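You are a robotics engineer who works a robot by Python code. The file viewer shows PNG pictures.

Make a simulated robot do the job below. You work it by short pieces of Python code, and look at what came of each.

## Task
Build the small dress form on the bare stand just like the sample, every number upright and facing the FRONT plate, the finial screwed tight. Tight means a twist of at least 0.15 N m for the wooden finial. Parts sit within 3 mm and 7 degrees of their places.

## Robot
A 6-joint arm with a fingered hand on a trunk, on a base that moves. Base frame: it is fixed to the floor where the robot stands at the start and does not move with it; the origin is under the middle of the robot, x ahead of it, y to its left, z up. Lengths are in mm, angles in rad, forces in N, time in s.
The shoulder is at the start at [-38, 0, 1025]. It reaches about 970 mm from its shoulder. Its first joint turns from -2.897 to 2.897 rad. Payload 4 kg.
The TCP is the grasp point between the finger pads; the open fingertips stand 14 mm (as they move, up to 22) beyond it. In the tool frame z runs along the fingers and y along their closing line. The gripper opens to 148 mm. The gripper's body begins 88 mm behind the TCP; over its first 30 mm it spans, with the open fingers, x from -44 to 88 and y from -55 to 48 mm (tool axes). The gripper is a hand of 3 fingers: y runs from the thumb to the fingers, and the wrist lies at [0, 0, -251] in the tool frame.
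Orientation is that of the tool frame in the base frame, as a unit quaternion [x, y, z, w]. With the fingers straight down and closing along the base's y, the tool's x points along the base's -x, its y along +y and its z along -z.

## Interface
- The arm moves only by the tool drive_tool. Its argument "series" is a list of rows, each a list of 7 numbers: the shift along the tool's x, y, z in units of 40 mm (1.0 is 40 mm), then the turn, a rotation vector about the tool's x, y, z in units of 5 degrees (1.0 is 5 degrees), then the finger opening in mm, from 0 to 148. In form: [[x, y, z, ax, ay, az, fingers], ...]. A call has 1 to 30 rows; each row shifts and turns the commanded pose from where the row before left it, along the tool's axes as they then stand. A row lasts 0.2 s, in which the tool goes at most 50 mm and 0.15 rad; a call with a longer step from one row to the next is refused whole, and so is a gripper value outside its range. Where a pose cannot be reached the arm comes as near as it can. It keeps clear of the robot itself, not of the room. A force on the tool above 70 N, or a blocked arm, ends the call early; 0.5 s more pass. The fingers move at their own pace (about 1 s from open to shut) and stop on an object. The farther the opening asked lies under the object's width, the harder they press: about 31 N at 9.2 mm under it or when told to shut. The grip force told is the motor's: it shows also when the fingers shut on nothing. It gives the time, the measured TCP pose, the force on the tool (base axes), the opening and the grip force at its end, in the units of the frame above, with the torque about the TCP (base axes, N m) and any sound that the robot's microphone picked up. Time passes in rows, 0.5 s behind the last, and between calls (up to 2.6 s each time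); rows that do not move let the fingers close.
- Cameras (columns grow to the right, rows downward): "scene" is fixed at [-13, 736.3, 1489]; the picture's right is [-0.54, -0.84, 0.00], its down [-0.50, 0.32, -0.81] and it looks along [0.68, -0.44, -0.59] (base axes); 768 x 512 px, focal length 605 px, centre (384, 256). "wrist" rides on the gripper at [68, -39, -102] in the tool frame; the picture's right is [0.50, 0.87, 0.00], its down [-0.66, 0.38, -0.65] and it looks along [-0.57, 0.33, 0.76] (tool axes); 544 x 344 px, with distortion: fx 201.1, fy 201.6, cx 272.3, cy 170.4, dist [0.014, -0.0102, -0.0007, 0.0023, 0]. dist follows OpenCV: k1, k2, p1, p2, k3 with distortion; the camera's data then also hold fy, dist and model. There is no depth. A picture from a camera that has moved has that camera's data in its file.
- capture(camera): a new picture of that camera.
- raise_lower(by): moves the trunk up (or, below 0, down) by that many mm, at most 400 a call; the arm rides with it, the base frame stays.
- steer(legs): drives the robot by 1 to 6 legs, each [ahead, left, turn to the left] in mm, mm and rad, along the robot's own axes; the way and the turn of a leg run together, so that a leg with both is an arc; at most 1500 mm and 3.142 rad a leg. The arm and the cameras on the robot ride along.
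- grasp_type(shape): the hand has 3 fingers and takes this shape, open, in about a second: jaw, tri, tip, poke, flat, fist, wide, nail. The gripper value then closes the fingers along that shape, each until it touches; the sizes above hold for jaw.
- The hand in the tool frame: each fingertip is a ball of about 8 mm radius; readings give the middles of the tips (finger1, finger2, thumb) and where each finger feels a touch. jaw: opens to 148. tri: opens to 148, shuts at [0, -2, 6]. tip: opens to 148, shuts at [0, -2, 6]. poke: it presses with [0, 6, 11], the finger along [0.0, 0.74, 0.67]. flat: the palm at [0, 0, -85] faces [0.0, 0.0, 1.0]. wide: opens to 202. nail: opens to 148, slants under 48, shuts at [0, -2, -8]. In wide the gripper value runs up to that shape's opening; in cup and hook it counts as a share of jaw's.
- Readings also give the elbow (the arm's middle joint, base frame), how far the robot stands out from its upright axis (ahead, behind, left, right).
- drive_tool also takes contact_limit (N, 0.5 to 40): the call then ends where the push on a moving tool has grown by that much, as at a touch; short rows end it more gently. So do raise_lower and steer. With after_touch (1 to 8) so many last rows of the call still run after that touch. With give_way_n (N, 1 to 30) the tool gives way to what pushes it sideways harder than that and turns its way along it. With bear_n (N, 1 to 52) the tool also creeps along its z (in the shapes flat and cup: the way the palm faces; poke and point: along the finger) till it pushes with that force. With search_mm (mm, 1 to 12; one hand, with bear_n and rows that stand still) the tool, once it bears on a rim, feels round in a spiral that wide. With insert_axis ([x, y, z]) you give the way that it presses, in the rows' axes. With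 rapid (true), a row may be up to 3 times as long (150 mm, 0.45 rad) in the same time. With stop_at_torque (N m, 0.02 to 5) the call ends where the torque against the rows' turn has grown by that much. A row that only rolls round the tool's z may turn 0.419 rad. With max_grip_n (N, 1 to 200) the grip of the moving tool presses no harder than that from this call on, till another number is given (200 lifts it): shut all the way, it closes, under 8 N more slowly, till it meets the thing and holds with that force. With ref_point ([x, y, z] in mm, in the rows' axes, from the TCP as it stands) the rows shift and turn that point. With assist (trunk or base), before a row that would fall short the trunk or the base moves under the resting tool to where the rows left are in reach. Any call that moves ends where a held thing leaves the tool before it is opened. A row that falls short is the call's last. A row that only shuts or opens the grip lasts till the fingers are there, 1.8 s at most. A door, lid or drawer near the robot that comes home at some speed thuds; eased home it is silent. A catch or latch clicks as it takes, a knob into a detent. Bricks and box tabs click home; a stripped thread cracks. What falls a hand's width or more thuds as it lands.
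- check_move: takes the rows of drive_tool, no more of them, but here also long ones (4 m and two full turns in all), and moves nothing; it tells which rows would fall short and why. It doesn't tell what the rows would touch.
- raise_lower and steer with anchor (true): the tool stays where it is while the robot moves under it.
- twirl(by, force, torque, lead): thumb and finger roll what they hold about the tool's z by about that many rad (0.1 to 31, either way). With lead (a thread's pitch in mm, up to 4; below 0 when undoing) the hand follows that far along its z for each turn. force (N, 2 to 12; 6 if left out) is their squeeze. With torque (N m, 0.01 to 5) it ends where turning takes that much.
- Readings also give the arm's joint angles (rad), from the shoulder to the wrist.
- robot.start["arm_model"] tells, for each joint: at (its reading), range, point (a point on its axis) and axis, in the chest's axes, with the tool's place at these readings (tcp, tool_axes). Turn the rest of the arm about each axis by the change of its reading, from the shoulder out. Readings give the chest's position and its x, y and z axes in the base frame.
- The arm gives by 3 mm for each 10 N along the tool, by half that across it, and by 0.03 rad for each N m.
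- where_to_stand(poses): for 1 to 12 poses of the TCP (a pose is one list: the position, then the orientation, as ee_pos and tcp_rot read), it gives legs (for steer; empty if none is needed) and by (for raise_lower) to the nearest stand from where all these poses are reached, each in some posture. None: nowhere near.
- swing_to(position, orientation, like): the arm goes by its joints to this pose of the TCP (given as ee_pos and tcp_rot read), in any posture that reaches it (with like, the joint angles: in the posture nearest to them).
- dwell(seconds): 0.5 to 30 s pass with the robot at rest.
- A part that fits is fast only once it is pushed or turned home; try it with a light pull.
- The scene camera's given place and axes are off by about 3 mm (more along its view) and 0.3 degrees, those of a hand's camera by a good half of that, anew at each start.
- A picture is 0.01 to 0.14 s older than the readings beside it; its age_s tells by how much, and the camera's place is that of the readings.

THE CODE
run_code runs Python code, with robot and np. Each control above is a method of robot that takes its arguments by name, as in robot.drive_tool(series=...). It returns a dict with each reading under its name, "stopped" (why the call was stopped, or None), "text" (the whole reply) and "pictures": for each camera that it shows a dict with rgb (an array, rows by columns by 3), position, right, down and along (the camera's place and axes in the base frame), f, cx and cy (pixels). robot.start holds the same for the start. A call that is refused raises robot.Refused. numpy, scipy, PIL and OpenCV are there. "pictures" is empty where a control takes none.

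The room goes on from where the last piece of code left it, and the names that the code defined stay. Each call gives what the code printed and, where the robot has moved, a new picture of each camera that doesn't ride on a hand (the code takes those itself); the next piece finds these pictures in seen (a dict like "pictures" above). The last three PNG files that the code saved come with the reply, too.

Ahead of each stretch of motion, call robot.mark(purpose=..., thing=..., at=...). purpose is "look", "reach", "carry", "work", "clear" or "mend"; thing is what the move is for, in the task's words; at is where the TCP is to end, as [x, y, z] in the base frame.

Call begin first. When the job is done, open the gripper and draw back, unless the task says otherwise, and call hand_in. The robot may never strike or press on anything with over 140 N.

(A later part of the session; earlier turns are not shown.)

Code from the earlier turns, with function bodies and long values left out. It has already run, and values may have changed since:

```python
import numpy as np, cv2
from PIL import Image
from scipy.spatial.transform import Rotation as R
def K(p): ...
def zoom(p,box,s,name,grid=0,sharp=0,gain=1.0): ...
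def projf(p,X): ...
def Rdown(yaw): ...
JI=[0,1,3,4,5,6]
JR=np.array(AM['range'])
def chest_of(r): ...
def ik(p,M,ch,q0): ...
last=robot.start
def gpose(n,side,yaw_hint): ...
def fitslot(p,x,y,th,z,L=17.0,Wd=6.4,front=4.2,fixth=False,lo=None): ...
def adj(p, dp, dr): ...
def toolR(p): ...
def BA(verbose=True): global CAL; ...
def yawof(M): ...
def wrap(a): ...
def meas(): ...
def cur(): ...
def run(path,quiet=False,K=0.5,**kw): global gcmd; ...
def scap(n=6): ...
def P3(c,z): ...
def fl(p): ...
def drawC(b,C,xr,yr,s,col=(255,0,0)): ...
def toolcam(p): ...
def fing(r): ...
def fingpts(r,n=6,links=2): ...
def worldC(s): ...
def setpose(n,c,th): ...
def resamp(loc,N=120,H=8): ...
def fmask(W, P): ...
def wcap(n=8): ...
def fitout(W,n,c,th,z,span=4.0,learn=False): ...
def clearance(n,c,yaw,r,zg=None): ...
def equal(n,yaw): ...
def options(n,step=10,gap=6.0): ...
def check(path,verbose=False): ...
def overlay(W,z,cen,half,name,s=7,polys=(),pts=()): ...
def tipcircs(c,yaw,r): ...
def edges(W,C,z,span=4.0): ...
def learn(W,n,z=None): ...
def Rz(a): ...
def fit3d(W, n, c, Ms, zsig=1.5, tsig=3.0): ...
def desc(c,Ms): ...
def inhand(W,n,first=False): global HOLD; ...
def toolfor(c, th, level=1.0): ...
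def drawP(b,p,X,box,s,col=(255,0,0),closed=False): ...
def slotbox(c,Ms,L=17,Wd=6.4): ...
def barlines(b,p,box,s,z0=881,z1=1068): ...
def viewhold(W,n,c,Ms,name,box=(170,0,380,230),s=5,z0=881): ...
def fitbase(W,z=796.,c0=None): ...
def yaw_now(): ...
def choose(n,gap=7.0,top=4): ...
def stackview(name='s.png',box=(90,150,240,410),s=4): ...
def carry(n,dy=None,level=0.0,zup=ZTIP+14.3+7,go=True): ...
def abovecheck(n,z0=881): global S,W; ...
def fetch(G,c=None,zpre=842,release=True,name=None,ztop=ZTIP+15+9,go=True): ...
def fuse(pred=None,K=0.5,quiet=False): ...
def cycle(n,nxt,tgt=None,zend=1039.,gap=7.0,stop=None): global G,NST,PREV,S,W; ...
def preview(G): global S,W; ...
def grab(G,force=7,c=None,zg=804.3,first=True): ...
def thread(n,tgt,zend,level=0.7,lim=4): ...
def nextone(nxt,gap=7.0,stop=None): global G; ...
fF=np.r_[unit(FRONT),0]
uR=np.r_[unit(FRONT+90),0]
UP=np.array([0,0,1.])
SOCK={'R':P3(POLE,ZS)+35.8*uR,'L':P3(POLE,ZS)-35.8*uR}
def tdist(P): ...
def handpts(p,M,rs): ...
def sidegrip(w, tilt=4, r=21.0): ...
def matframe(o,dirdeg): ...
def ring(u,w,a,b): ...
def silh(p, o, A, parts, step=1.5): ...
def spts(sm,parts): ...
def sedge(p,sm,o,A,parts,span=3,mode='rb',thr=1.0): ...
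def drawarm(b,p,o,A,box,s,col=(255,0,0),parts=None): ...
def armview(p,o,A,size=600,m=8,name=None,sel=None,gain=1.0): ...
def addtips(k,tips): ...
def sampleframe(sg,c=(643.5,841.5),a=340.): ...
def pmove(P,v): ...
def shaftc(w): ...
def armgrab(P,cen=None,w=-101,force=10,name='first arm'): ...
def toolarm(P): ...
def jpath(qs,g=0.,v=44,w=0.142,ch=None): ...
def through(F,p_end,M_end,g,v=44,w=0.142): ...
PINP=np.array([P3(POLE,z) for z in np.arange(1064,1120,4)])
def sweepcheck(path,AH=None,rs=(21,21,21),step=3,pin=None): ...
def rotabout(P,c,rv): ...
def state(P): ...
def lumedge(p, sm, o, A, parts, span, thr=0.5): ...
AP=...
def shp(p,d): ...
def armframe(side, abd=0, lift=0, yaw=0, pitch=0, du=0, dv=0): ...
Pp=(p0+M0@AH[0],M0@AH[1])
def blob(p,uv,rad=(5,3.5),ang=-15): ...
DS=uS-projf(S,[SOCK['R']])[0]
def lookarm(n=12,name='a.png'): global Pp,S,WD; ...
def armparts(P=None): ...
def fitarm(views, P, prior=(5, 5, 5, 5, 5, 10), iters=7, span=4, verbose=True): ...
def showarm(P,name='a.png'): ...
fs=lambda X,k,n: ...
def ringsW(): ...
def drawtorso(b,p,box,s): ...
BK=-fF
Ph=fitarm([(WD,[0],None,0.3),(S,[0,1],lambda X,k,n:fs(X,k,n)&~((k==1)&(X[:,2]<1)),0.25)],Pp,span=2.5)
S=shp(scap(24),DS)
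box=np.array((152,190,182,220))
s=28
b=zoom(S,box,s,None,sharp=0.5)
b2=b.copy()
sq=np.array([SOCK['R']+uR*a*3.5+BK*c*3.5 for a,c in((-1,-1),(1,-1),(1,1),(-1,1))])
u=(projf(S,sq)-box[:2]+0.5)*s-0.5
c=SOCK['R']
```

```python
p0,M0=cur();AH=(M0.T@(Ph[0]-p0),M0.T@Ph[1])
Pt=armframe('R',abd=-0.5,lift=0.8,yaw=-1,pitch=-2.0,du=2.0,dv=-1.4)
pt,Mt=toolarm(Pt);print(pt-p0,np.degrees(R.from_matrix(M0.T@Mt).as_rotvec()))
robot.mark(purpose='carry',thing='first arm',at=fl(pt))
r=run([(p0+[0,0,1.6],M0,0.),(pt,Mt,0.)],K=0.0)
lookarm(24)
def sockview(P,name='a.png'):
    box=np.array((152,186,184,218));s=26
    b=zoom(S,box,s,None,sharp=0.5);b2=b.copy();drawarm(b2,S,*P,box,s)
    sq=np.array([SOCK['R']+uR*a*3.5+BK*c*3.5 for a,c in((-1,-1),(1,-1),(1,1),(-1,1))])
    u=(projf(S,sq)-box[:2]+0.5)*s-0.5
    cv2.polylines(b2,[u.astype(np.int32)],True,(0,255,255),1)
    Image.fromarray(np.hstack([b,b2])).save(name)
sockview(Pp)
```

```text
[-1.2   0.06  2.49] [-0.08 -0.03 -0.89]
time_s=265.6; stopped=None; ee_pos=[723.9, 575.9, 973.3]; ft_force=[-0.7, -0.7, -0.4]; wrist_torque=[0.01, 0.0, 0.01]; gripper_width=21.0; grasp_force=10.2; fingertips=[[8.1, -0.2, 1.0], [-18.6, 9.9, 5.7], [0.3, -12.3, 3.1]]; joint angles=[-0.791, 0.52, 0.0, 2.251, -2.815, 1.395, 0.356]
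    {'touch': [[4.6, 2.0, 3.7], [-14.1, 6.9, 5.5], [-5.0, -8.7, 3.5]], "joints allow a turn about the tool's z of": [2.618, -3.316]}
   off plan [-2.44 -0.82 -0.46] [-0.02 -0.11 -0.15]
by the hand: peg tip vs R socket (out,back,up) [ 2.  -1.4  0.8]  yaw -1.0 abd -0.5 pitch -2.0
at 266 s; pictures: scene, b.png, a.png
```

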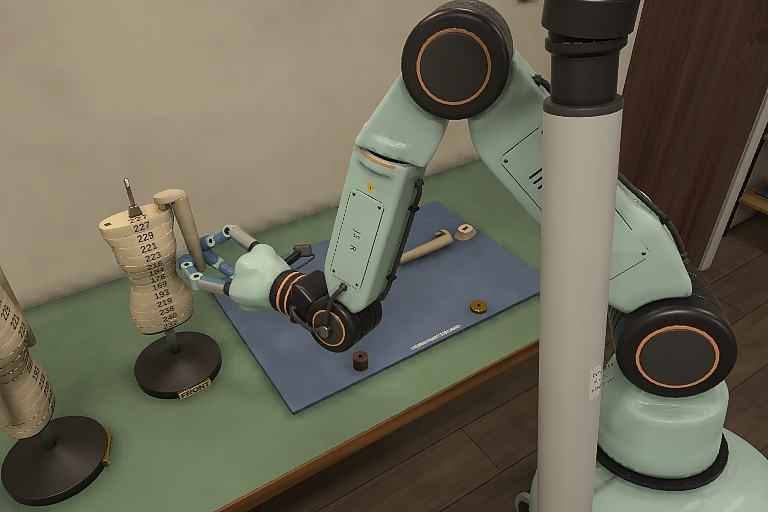

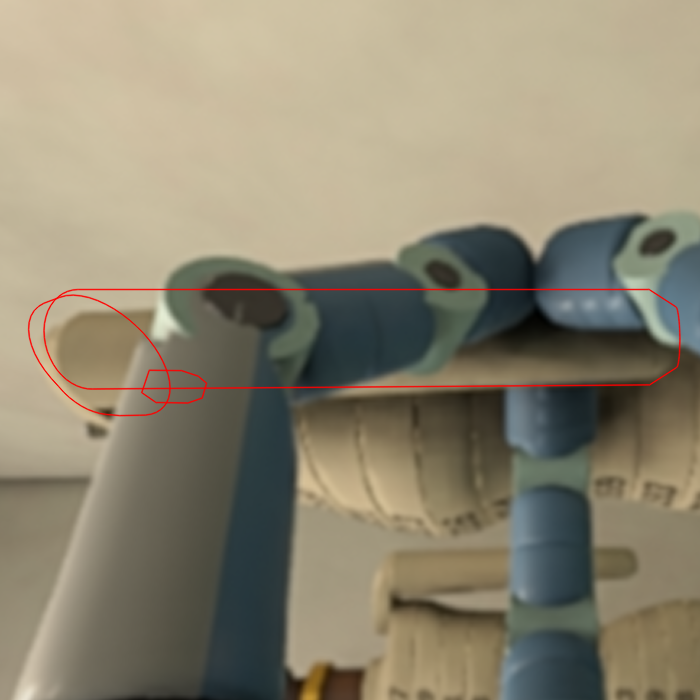

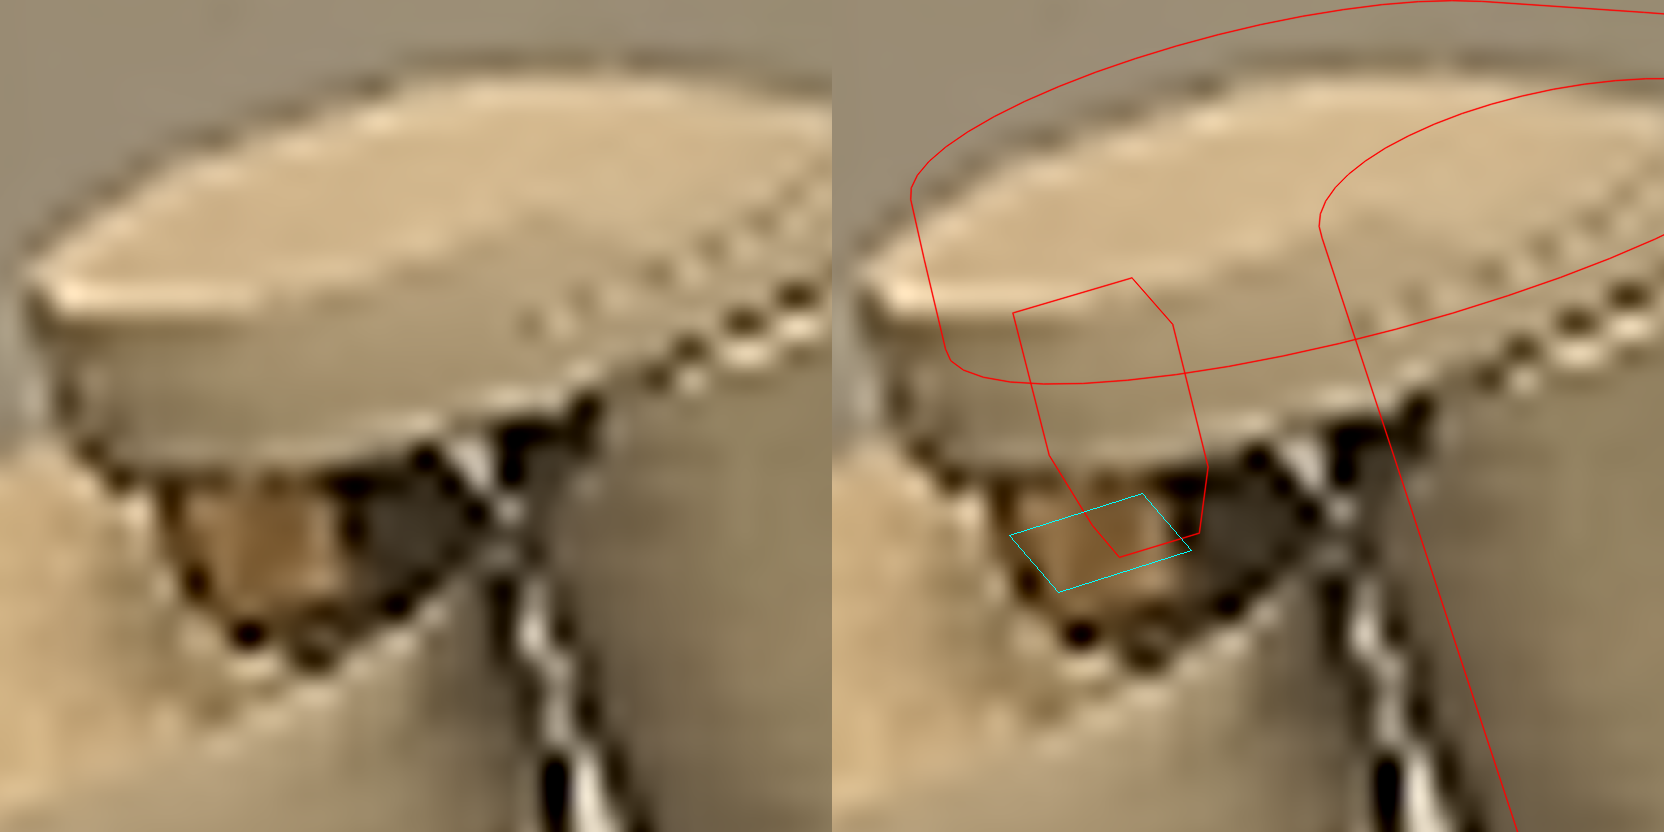

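```python
try:
    P1=fitarm([(S,[0,1,2],fs,0.05)],(Pp[0]-2.5*BK-2*uR-1*UP,Pp[1]),prior=(3,3,3,2,2,3))
    print(state(P1))
except Exception as e: print(e)
box=np.array((140,176,200,280));b=zoom(S,box,9,None,sharp=0.5);b2=b.copy();drawarm(b2,S,*P1,box,9)
Image.fromarray(np.hstack([b,b2])).save('c.png')
sockview(P1);armview(WD,*P1,800,name='b.png');
```

```text
 fit [-0.18 -0.28 -0.53  0.09 -2.22  0.98  0.    0.  ] [107]
peg tip vs R socket (out,back,up) [-2.03 -4.71 -1.69]  yaw -0.0 abd 1.7 pitch -1.9
at 266 s; pictures: c.png, a.png, b.png
```

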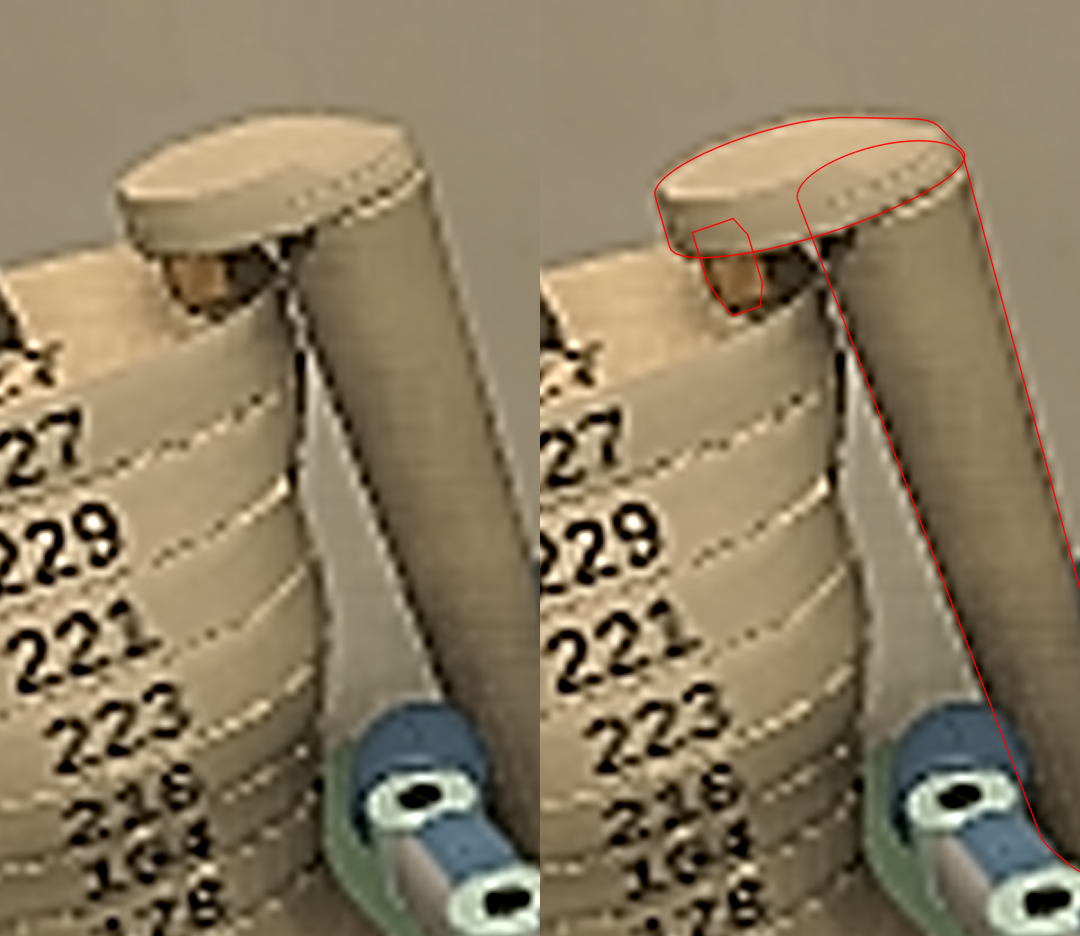

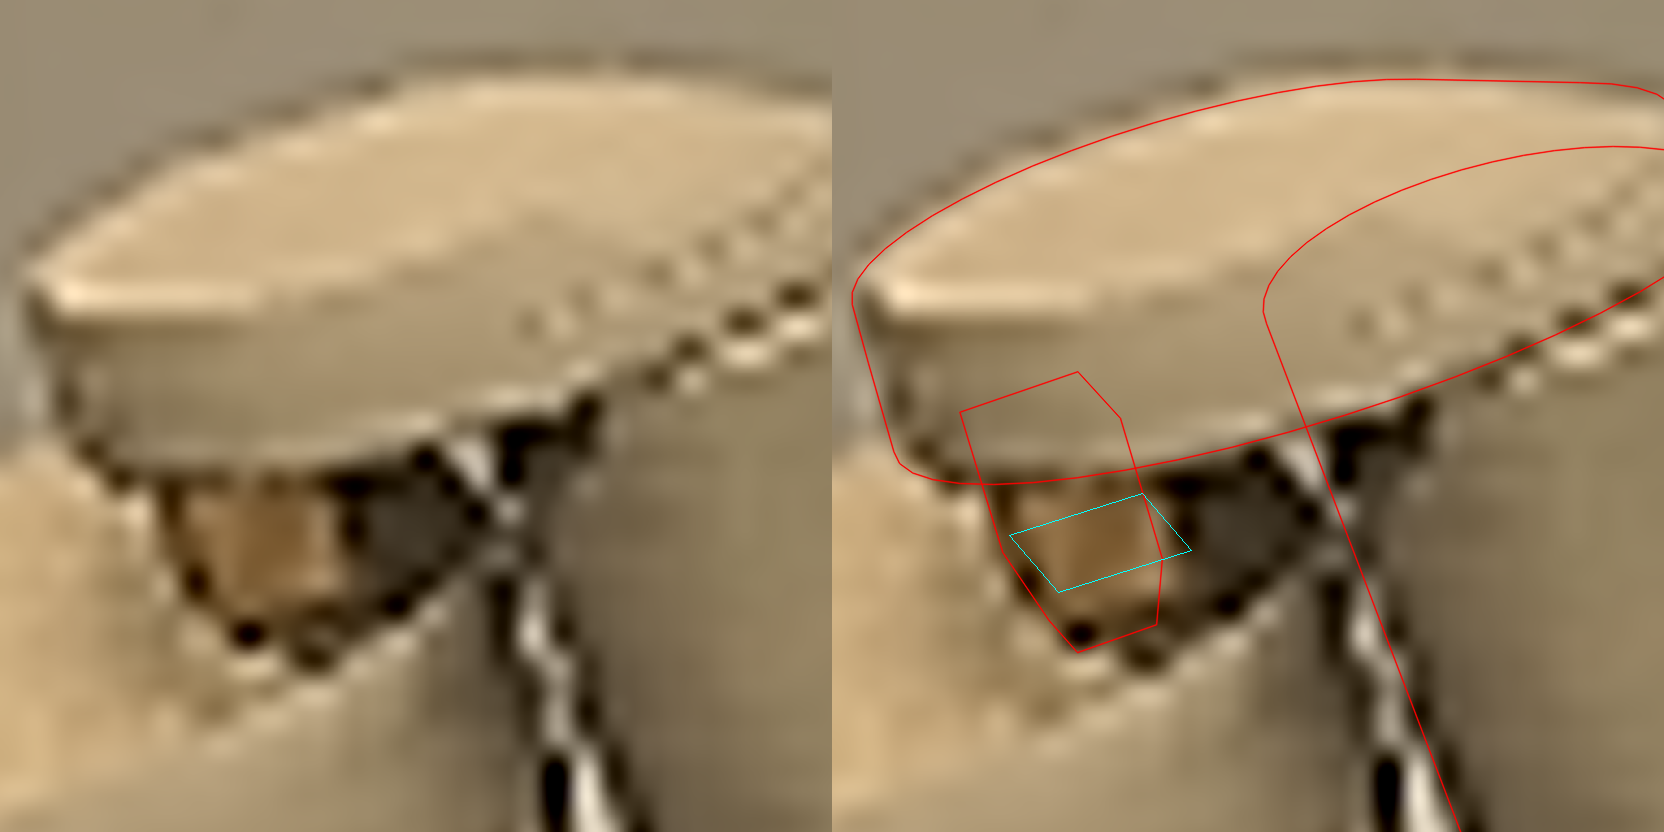

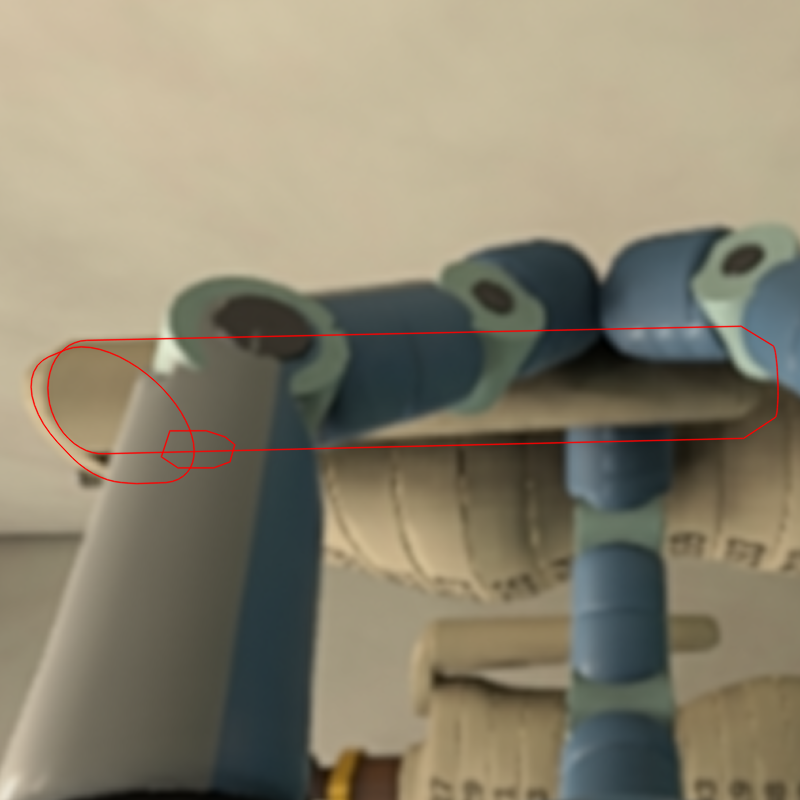

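```python
cands=[k for k,v in globals().items() if isinstance(v,dict) and 'rgb' in v and v['rgb'].shape[1]==768]
print(cands)
box=np.array((140,192,180,232));ims=[]
for k in cands[-7:]+['S']:
    b=zoom(globals()[k],box,10,None,sharp=0.5);cv2.putText(b,k,(5,15),0,0.5,(255,255,0),1)
    u=(projf(S,np.array([SOCK['R']+uR*a*3.5+BK*c*3.5 for a,c in((-1,-1),(1,-1),(1,1),(-1,1))]))-box[:2]+0.5)*10-0.5
    for x in u: cv2.circle(b,(int(x[0]),int(x[1])),1,(0,255,255),-1)
    ims.append(b)
while len(ims)<8: ims.append(np.zeros_like(ims[0]))
Image.fromarray(np.vstack([np.hstack(ims[:4]),np.hstack(ims[4:8])])).save('a.png')
```

```text
['S0', 'SC0', 'S9', 'S', 'SCur', 'Sempty']
at 266 s; pictures: a.png
```

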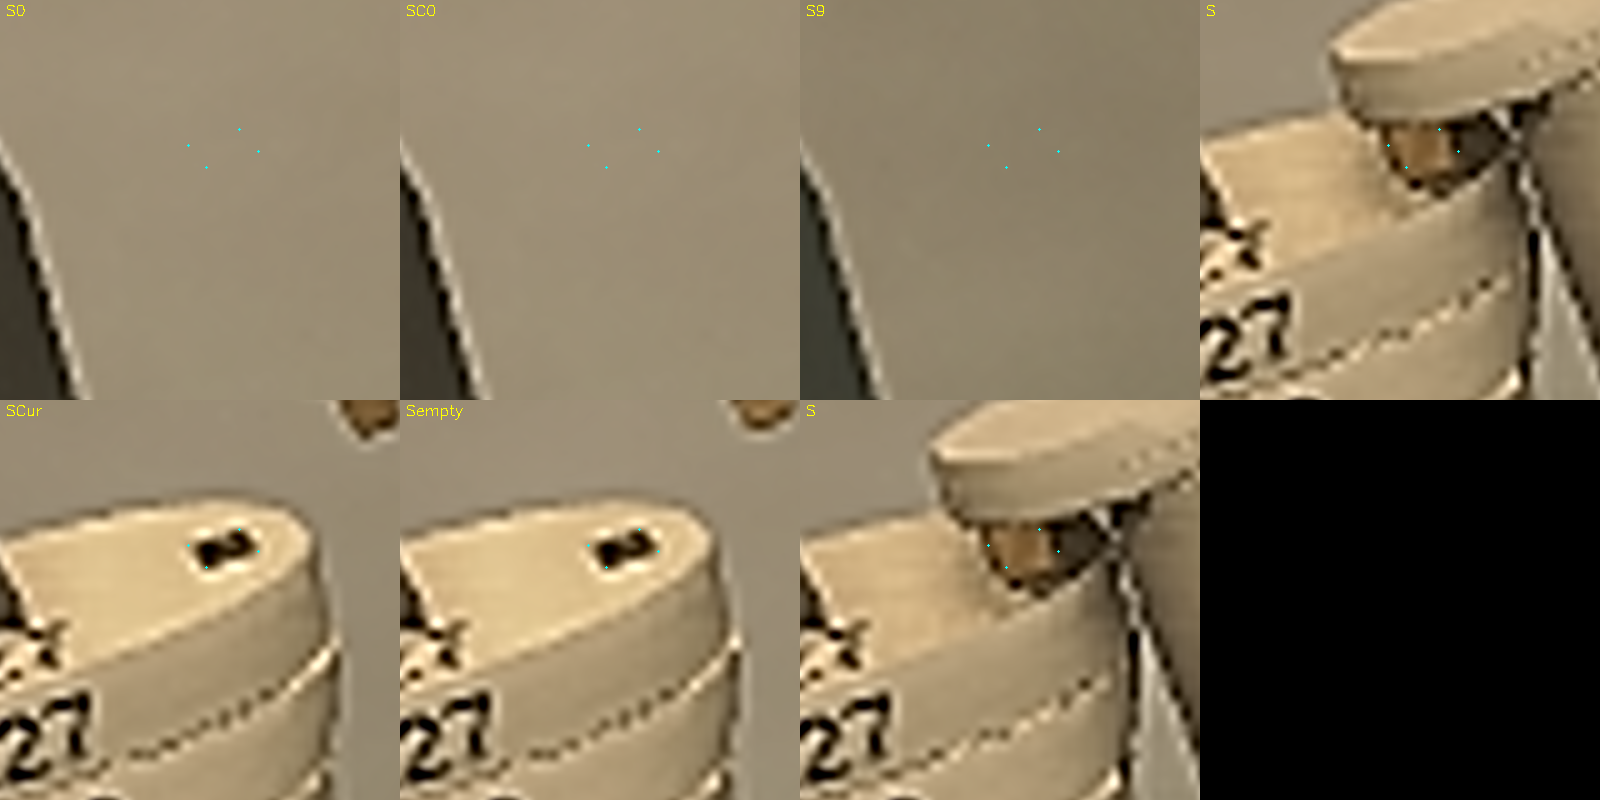

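```python
p0,M0=cur();AH=(M0.T@(P1[0]-p0),M0.T@P1[1]);Sa=S;qa=np.array(last['joint angles'])
pt=p0+uR*1.2+BK*5.0+UP*1.0
robot.mark(purpose='carry',thing='first arm',at=fl(pt))
r=run([(p0+UP*1.0+BK*1.5,M0,0.),(pt,M0,0.)],K=0.0)
lookarm(24);sockview(Pp)
P2=fitarm([(S,[0,1,2],fs,0.05)],Pp,prior=(3,3,3,2,2,3));print(state(P2))
```

```text
time_s=266.2; stopped=None; ee_pos=[728.6, 576.5, 974.4]; ft_force=[-0.6, 0.0, -1.3]; wrist_torque=[0.02, -0.02, -0.01]; gripper_width=21.2; grasp_force=10.1; fingertips=[[8.1, -0.2, 1.0], [-18.6, 9.9, 5.7], [-0.1, -12.4, 3.1]]; joint angles=[-0.78, 0.518, 0.0, 2.243, -2.826, 1.382, 0.356]
    {'touch': [[4.3, 2.2, 5.1], [-14.9, 6.9, 6.0], [-4.4, -9.3, 2.8]], "joints allow a turn about the tool's z of": [2.618, -3.316]}
   off plan [-2.07  0.26 -0.76] [-0.06 -0.18 -0.09]
by the hand: peg tip vs R socket (out,back,up) [-0.83  0.29 -0.69]  yaw -0.0 abd 1.7 pitch -1.9
 fit [-0.68 -0.37 -0.93  0.58 -0.75  0.42 -0.    0.  ] [106]
peg tip vs R socket (out,back,up) [-2.09 -0.79 -1.96]  yaw 0.4 abd 2.5 pitch -1.3
at 266 s; pictures: scene, b.png, a.png
```

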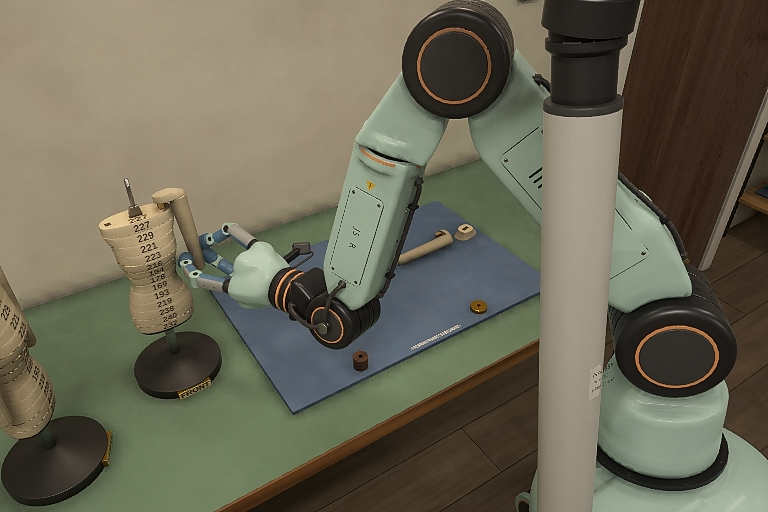

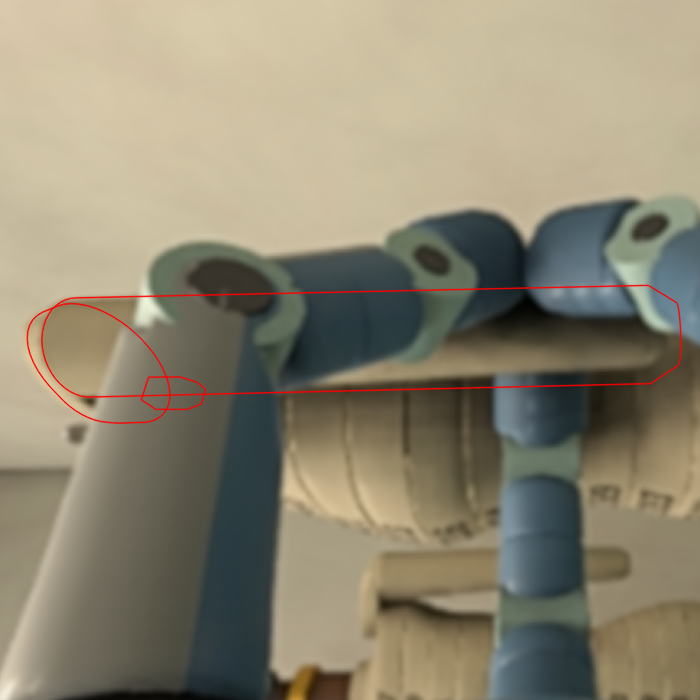

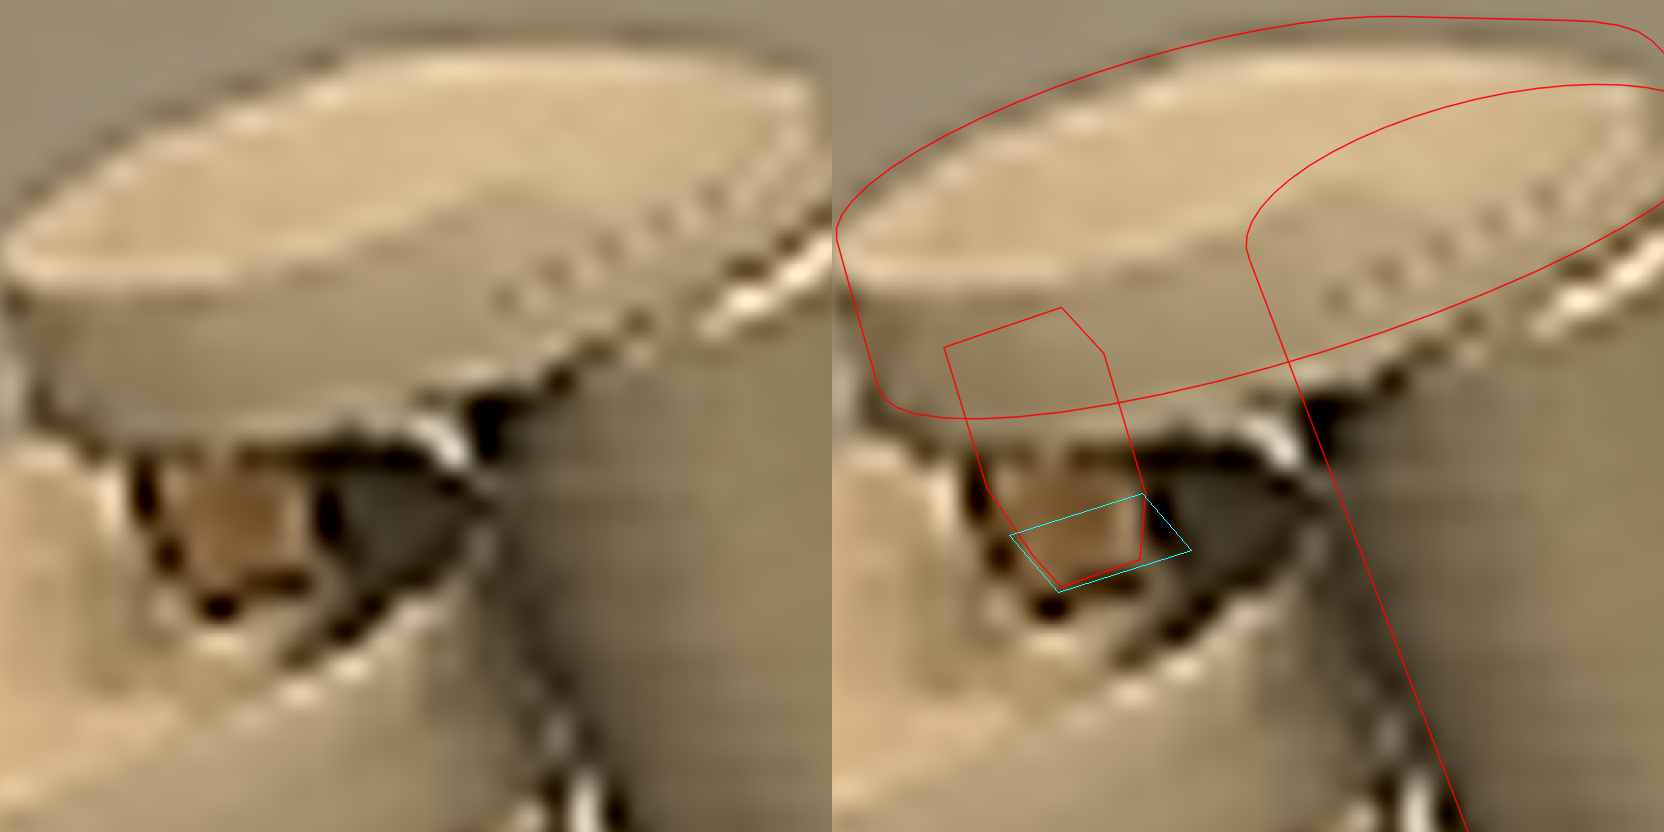

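```python
p0,M0=cur();AH=(M0.T@(P2[0]-p0),M0.T@P2[1]);Sb=S
p1=p0+uR*1.6+BK*1.2
robot.mark(purpose='carry',thing='first arm',at=fl(p1-UP*12))
r=run([(p1,M0,0.),(p1-UP*1.2,M0,0.),(p1-UP*2.6,M0,0.),(p1-UP*4,M0,0.),(p1-UP*5.5,M0,0.)],K=0.0,contact_limit=2.0)
lookarm(24);sockview(Pp)
P3_=fitarm([(S,[0,1],fs,0.05)],Pp,prior=(3,3,3,2,2,3));print(state(P3_))
```

```text
time_s=267.7; stopped=None; ee_pos=[730.7, 574.1, 971.2]; ft_force=[-0.1, 0.0, 0.3]; wrist_torque=[0.02, -0.02, -0.01]; gripper_width=21.0; grasp_force=9.7; fingertips=[[8.1, -0.2, 1.0], [-18.6, 9.9, 5.7], [-0.1, -12.4, 3.1]]; joint angles=[-0.775, 0.531, 0.0, 2.241, -2.831, 1.393, 0.361]
    {'touch': [[2.8, 1.7, 5.0], [-15.9, 7.4, 7.1], [-4.3, -9.9, 2.7]], "joints allow a turn about the tool's z of": [2.618, -3.316]}
   off plan [-2.34 -0.37  0.85] [-0.08 -0.15 -0.08]
by the hand: peg tip vs R socket (out,back,up) [-0.49  0.41 -7.46]  yaw 0.4 abd 2.5 pitch -1.3
 fit [ 0.3   1.34  1.4  -0.72  0.71 -0.46 -0.   -0.  ] [103]
peg tip vs R socket (out,back,up) [ 0.32  2.6  -5.77]  yaw -0.1 abd 1.8 pitch -2.1
at 268 s; pictures: scene, b.png, a.png
```

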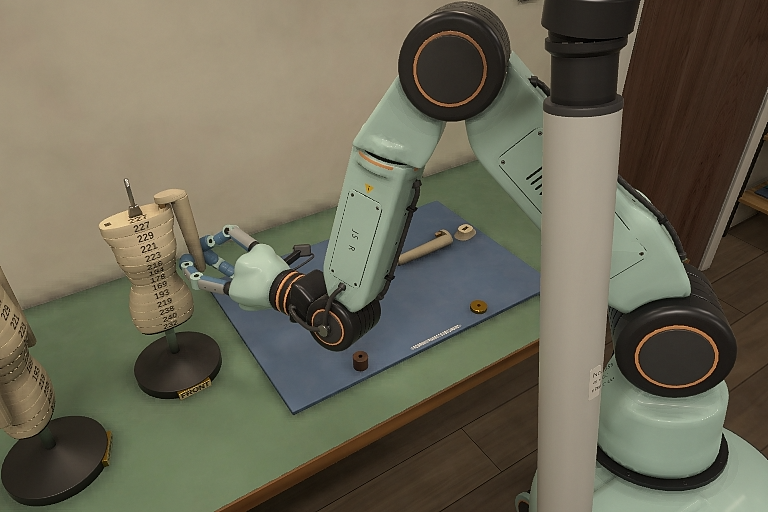

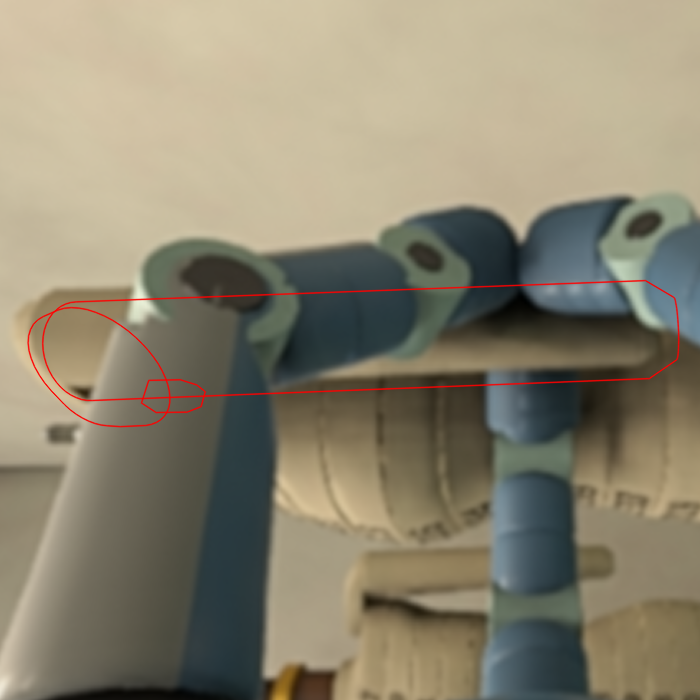

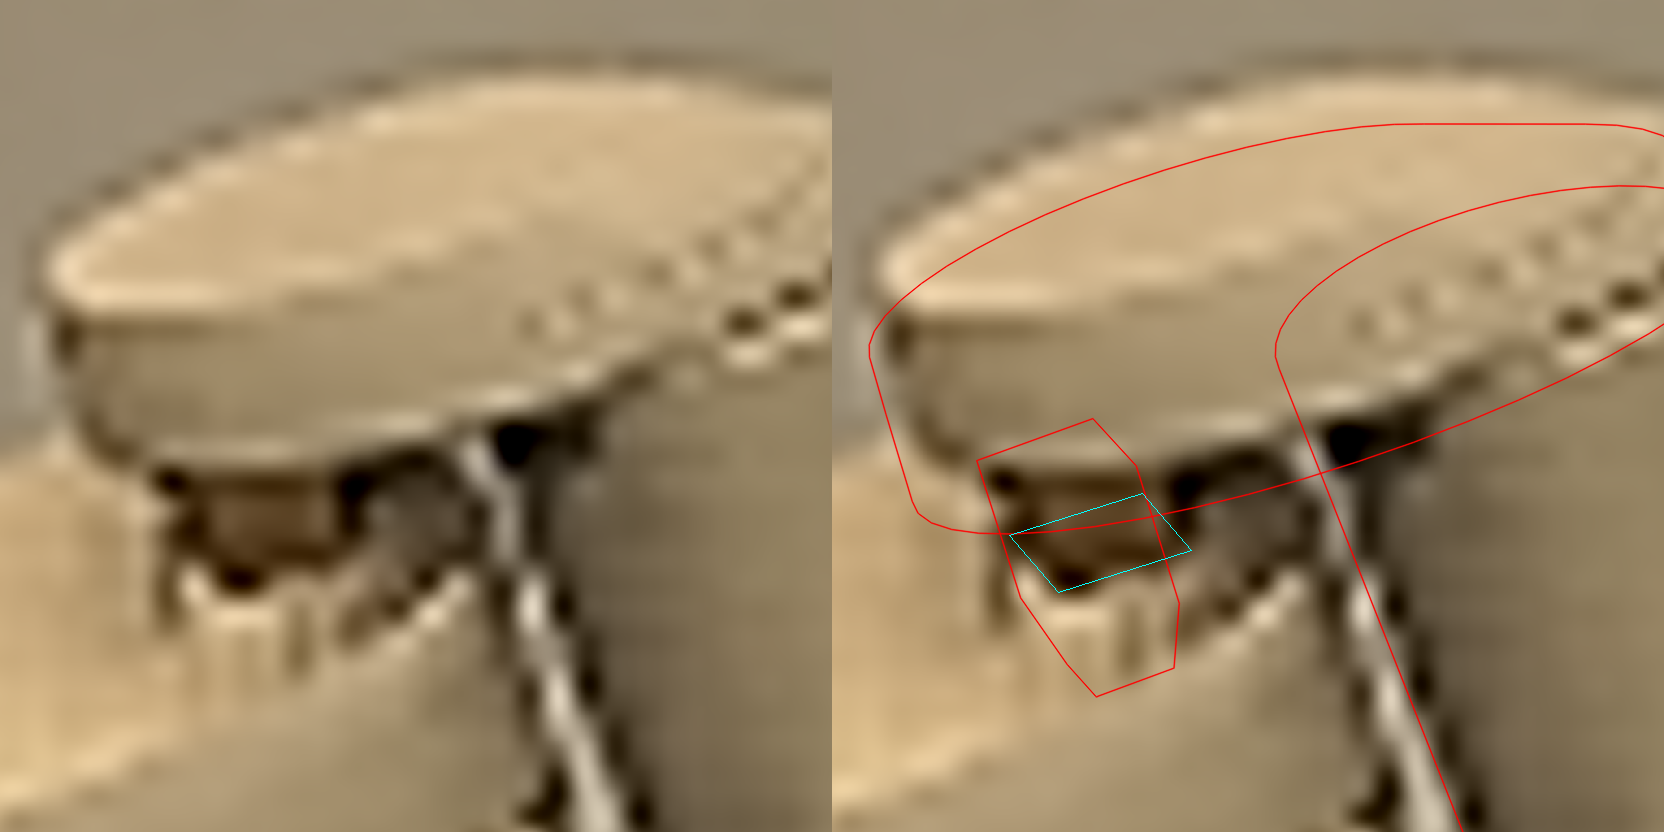

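```python
p0,M0=cur();print(p0)
r=run([(p0-UP*d,M0,0.) for d in (2,4,6,7.5,9,10.5)],K=0.0,contact_limit=2.5)
lookarm(24);sockview(Pp)
P4_=fitarm([(S,[0,1],fs,0.05)],Pp,prior=(3,3,3,2,2,3));print(state(P4_))
```

```text
[731.99 574.69 969.86]
time_s=269.7; stopped=stopped in row 6: the force on the tool changed by as much as was asked; the commanded pose now lies on the row's line, as far along as the tool got; ee_pos=[730.1, 575.0, 959.7]; ft_force=[0.3, 1.1, 1.0]; wrist_torque=[-0.01, -0.03, 0.0]; gripper_width=20.8; grasp_force=10.1; fingertips=[[8.1, -0.2, 1.0], [-19.6, 8.8, 6.1], [0.4, -12.1, 3.1]]; joint angles=[-0.77, 0.56, 0.0, 2.234, -2.836, 1.412, 0.368]
    {'touch': [[2.2, 1.9, 4.8], [-14.8, 6.4, 6.6], [-4.3, -9.1, 3.0]], "joints allow a turn about the tool's z of": [2.618, -3.316], 'stopped in row 6': "the force on the tool changed by as much as was asked; the commanded pose now lies on the row's line, as far along as the tool got"}
by the hand: peg tip vs R socket (out,back,up) [ -1.8   -1.44 -17.23]  yaw 0.3 abd 2.6 pitch -1.2
 fit [ 1.74  1.97  3.05 -0.57  2.   -0.11 -0.   -0.  ] [100]
peg tip vs R socket (out,back,up) [  1.43   1.15 -13.25]  yaw 0.2 abd 0.6 pitch -1.8
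at 270 s; pictures: scene, b.png, a.png
```

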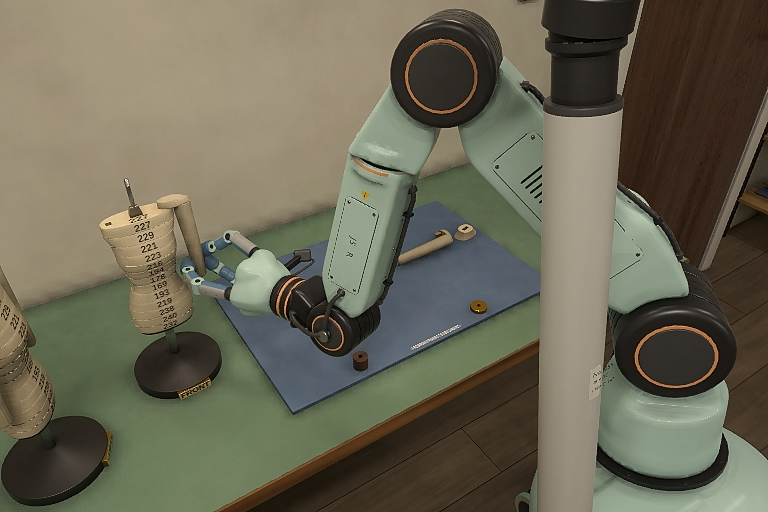

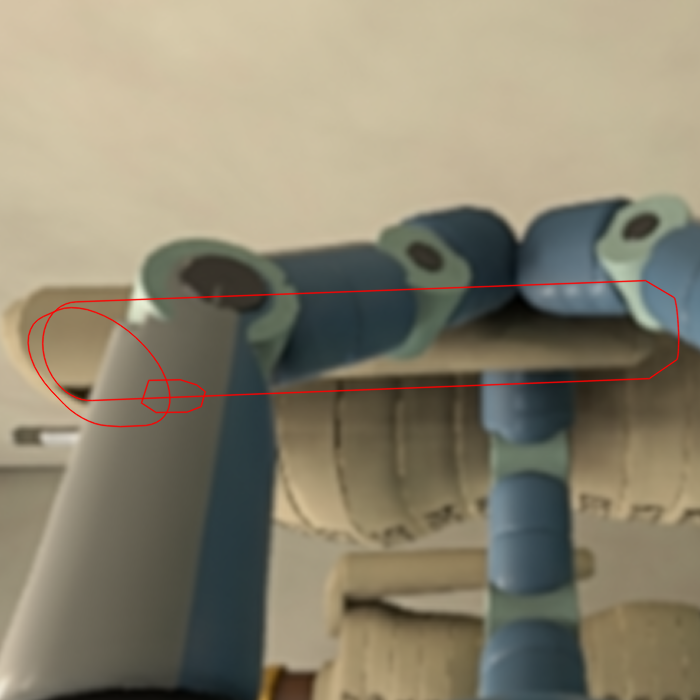

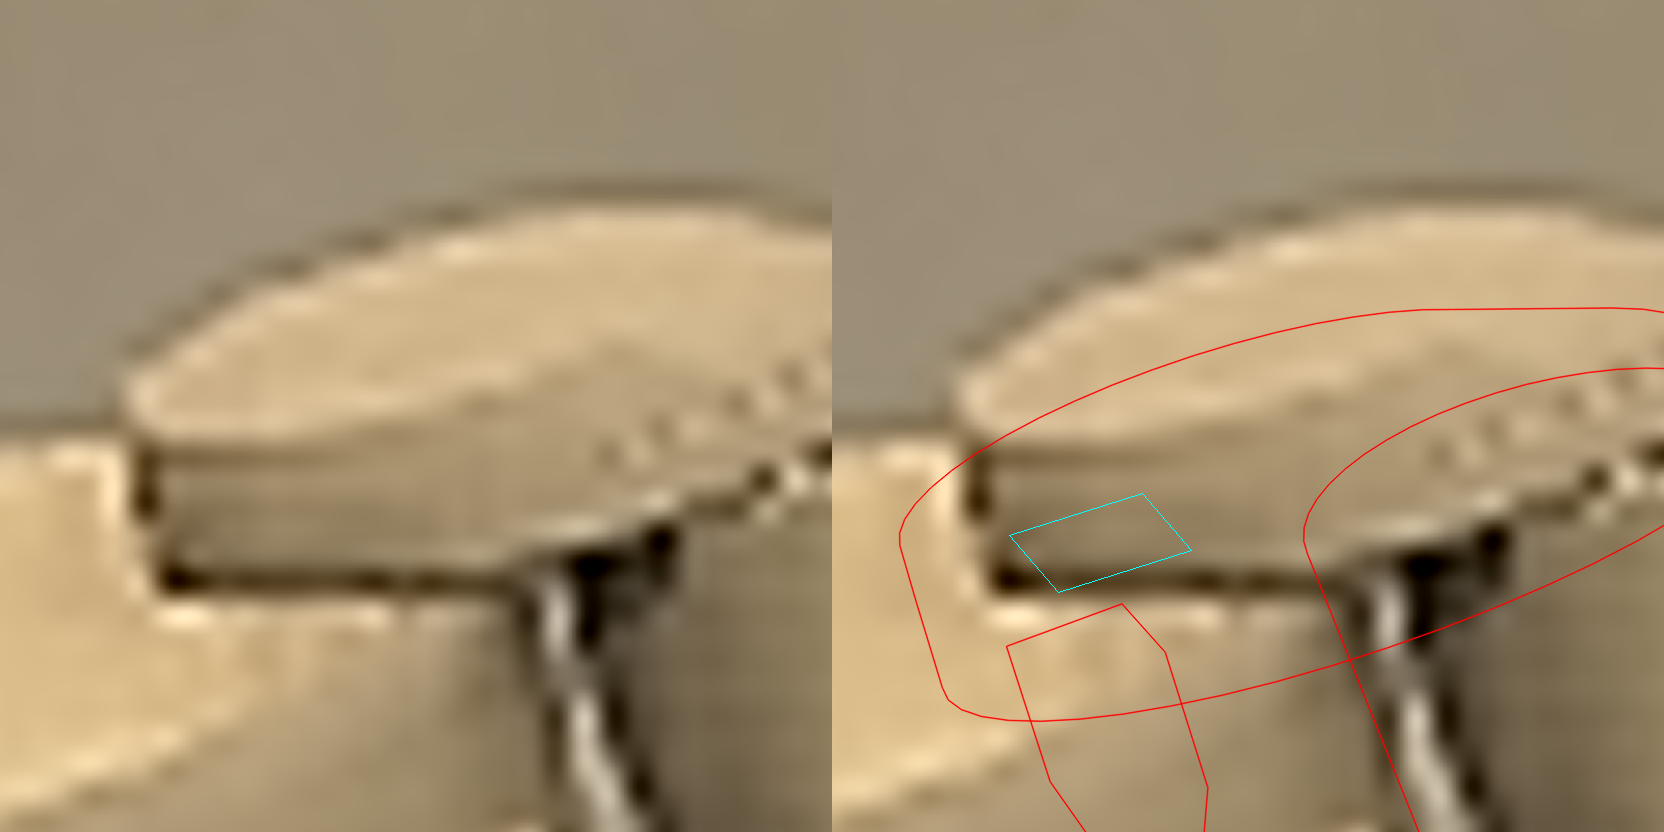

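```python
p0,M0=cur();print(p0)
PR=armframe('R',abd=0.5,lift=-12.3,pitch=-1)
def shaftdist(X,P):
    L=(X-P[0])@P[1];out=[]
    for x in L:
        w=np.clip(x[2],-AP['Le'],0);uc,rad=shaftc(w)
        a=np.interp(-w,[0,AP['L']],[AP['a0'],AP['a1']]);b=10.4
        d=np.array([x[0]-uc,x[1]]);th=np.arctan2(d[1]/b,d[0]/a);e=np.array([a*np.cos(th),b*np.sin(th)])
        h=np.linalg.norm(d)-np.linalg.norm(e);out.append(np.hypot(max(h,0),x[2]-w) if h>0 else h)
    return np.array(out)
tips=np.array(last['fingertips']);T=p0+tips@M0.T
print('now: tip-shaft',shaftdist(T,P4_)-9.3,'tip-torso',tdist(T)-9.3)
print('tips in arm frame',(T-P4_[0])@P4_[1])
for g in (30,34,38):
  r_=g/2+8
  for out in (0,2,3):
    res=[]
    for back in (0,5,10,20,30):
        p=p0+uR*out-M0[:,2]*back;H=handpts(p,M0,(r_,)*3);n=len(H)//3
        res.append([(round(float(shaftdist(H[i*n:(i+1)*n],P4_).min()-9.3),1)) for i in range(3)]+[round(float(tdist(H).min()-9.3),1)])
    print(g,out,res)
```

```text
[730.17 575.73 960.15]
now: tip-shaft [-4.23 -2.95 -4.78] tip-torso [37.   11.29 36.86]
tips in arm frame [[  41.87    3.25 -107.67]
 [  13.79   -2.67 -100.54]
 [  41.03    4.62  -93.43]]
30 0 [[-0.5, -1.2, 0.6, 7.0], [-0.5, -1.6, 0.9, 10.8], [0.7, -0.7, 2.3, 14.5], [5.8, 4.4, 7.6, 22.1], [13.2, 12.0, 15.1, 29.9]]
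30 2 [[1.3, -3.1, 2.4, 8.8], [1.5, -3.4, 2.8, 12.5], [2.7, -2.2, 4.3, 16.3], [7.7, 3.5, 9.5, 23.9], [14.9, 11.7, 16.8, 31.6]]
30 3 [[2.2, -4.1, 3.3, 9.7], [2.5, -4.3, 3.8, 13.4], [3.7, -2.9, 5.3, 17.2], [8.7, 3.2, 10.5, 24.8], [15.8, 11.6, 17.6, 32.4]]
34 0 [[0.4, 0.8, 1.6, 5.8], [0.4, 0.4, 1.9, 9.6], [1.5, 1.2, 3.3, 13.3], [6.5, 5.9, 8.5, 20.8], [13.6, 13.2, 15.7, 28.8]]
34 2 [[2.2, -1.2, 3.5, 7.6], [2.3, -1.4, 3.9, 11.3], [3.5, -0.3, 5.3, 15.1], [8.4, 5.0, 10.4, 22.5], [15.4, 12.7, 17.5, 30.4]]
34 3 [[3.1, -2.1, 4.4, 8.5], [3.3, -2.3, 4.9, 12.2], [4.5, -1.1, 6.3, 15.9], [9.3, 4.6, 11.3, 23.4], [16.3, 12.6, 18.4, 31.3]]
38 0 [[1.3, 2.8, 2.7, 4.6], [1.3, 2.4, 3.0, 8.3], [2.3, 3.2, 4.3, 12.0], [7.1, 7.5, 9.3, 19.5], [14.1, 14.4, 16.4, 27.7]]
38 2 [[3.1, 0.8, 4.5, 6.3], [3.2, 0.6, 4.9, 10.1], [4.3, 1.6, 6.3, 13.8], [9.0, 6.5, 11.2, 21.3], [15.9, 13.8, 18.2, 29.4]]
38 3 [[4.0, -0.2, 5.4, 7.2], [4.2, -0.3, 5.9, 11.0], [5.3, 0.8, 7.3, 14.7], [10.0, 6.0, 12.2, 22.1], [16.8, 13.6, 19.1, 30.2]]
at 270 s; pictures: none, as the robot has not moved
```

```python
ch=chest_of(last);q0=np.array(last['joint angles'])
# top grip: tip centres 9 mm under the cap
def topgrip(P,depth=9.0):
    o,A=P;c=o+A@np.array([AP['u0']+0.3,0,-depth]);az=np.degrees(np.arctan2(A[1,0],A[0,0]));M=Rdown(az-30)
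    return c-M[:,2]*6,M
pT,MT=topgrip(PR);print(pT,yawof(MT))
qT,e=ik(pT+[0,0,38],MT,ch,np.array([-0.7,0.8,0,0.8,0,1.5,1.0]));print(qT,e)
qT2,e=ik(pT+[0,0,38],MT,ch,np.array([-0.7,0.8,0,0.8,0,1.5,-2.0]));print(qT2,e)
print(JR)
for r_ in (20,21.5,28,32):
    H=handpts(pT,MT,(r_,)*3);n=len(H)//3
    capp=PR[0]+armparts()[1]@PR[1].T
    from scipy.spatial import ConvexHull as CH
    eq=CH(capp).equations
    dc=(H@eq[:,:3].T+eq[:,3]).max(1)
    print(r_,'cap',[dc[i*n:(i+1)*n].min().round(1) for i in range(3)],'shaft',[shaftdist(H[i*n:(i+1)*n],PR).min().round(1) for i in range(3)],'torso',tdist(H).min().round(1))
```

```text
[ 731.29  589.08 1061.52] -115.9912735753293
[-0.75  0.66  0.    0.61 -0.13  1.73  1.17] 3.9480164847387347e-13
[-0.59  0.92  0.    0.1  -2.86 -2.01 -2.  ] 72.97005368382058
[[-2.86  2.86]
 [-1.47  2.06]
 [ 0.    0.  ]
 [ 0.03  2.57]
 [-2.86  2.86]
 [-2.01  2.01]
 [-3.    3.  ]]
20 cap [np.float64(8.6), np.float64(6.9), np.float64(9.2)] shaft [np.float64(9.6), np.float64(7.3), np.float64(9.6)] torso 10.6
21.5 cap [np.float64(8.6), np.float64(7.6), np.float64(9.2)] shaft [np.float64(11.1), np.float64(8.8), np.float64(11.1)] torso 10.8
28 cap [np.float64(13.9), np.float64(10.0), np.float64(14.0)] shaft [np.float64(17.6), np.float64(15.3), np.float64(17.6)] torso 13.0
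32 cap [np.float64(17.6), np.float64(13.5), np.float64(17.6)] shaft [np.float64(21.6), np.float64(19.3), np.float64(21.6)] torso 14.8
at 270 s; pictures: none, as the robot has not moved
```

```python
def topgrip(P,depth=9.0):
    o,A=P;c=o+A@np.array([AP['u0']+1.0,0,-depth]);az=np.degrees(np.arctan2(A[1,0],A[0,0]));M=Rdown(az-30)
    return c-M[:,2]*6,M
PR=armframe('R',abd=0.3,lift=-12.3,pitch=0)
pT,MT=topgrip(PR);pre=pT+[0,0,40]
def armcloud(P):
    pts=[]
    for w in np.linspace(0,-AP['Le'],22):
        uc,rad=shaftc(w);pts.append(ring(uc,w,rad,10.4))
    pts.append(armparts()[1]);return P[0]+np.vstack(pts)@P[1].T
PINP0=PINP.copy()
p0,M0=cur();pa=p0-M0[:,2]*45+uR*0.5
qa,e=ik(pa,M0,ch,q0);qT,e2=ik(pre,MT,ch,np.array([-0.7,0.8,0,0.8,0,1.5,1.0]));print(qa,e,qT,e2)
for via in ([],):
    F,Q=jpath([qa]+via+[qT],ch=ch)
    for f,q in list(zip(F,Q))[::2]: print(f[0].round(),f[1][:,2].round(2),q[JI].round(2))
```

```text
[-0.81  0.53  0.    2.37 -2.8   1.51  0.39] 4.945143150527973e-13 [-0.75  0.66  0.    0.61 -0.13  1.74  1.16] 3.1602102617166866e-13
[690. 556. 960.] [0.9  0.44 0.  ] [-0.81  0.53  2.37 -2.8   1.51  0.39]
[745. 529. 994.] [0.98 0.2  0.1 ] [-0.81  0.54  2.22 -2.57  1.53  0.46]
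[ 783.  495. 1023.] [ 0.99 -0.05  0.15] [-0.8   0.55  2.07 -2.35  1.55  0.52]
[ 806.  460. 1044.] [ 0.94 -0.3   0.15] [-0.8   0.56  1.93 -2.13  1.57  0.58]
[ 816.  429. 1056.] [ 0.85 -0.51  0.09] [-0.79  0.57  1.78 -1.91  1.59  0.65]
[ 816.  407. 1059.] [ 0.73 -0.68 -0.03] [-0.79  0.58  1.63 -1.68  1.61  0.71]
[ 809.  396. 1055.] [ 0.6  -0.78 -0.18] [-0.78  0.59  1.49 -1.46  1.63  0.78]
[ 797.  400. 1047.] [ 0.46 -0.81 -0.37] [-0.77  0.6   1.34 -1.24  1.64  0.84]
[ 784.  418. 1040.] [ 0.33 -0.76 -0.56] [-0.77  0.62  1.19 -1.02  1.66  0.91]
[ 771.  450. 1039.] [ 0.22 -0.64 -0.74] [-0.76  0.63  1.05 -0.8   1.68  0.97]
[ 759.  492. 1046.] [ 0.13 -0.46 -0.88] [-0.76  0.64  0.9  -0.57  1.7   1.04]
[ 746.  539. 1067.] [ 0.06 -0.24 -0.97] [-0.75  0.65  0.75 -0.35  1.72  1.1 ]
[ 731.  588. 1101.] [-0.  0. -1.] [-0.75  0.66  0.61 -0.13  1.74  1.16]
at 270 s; pictures: none, as the robot has not moved
```

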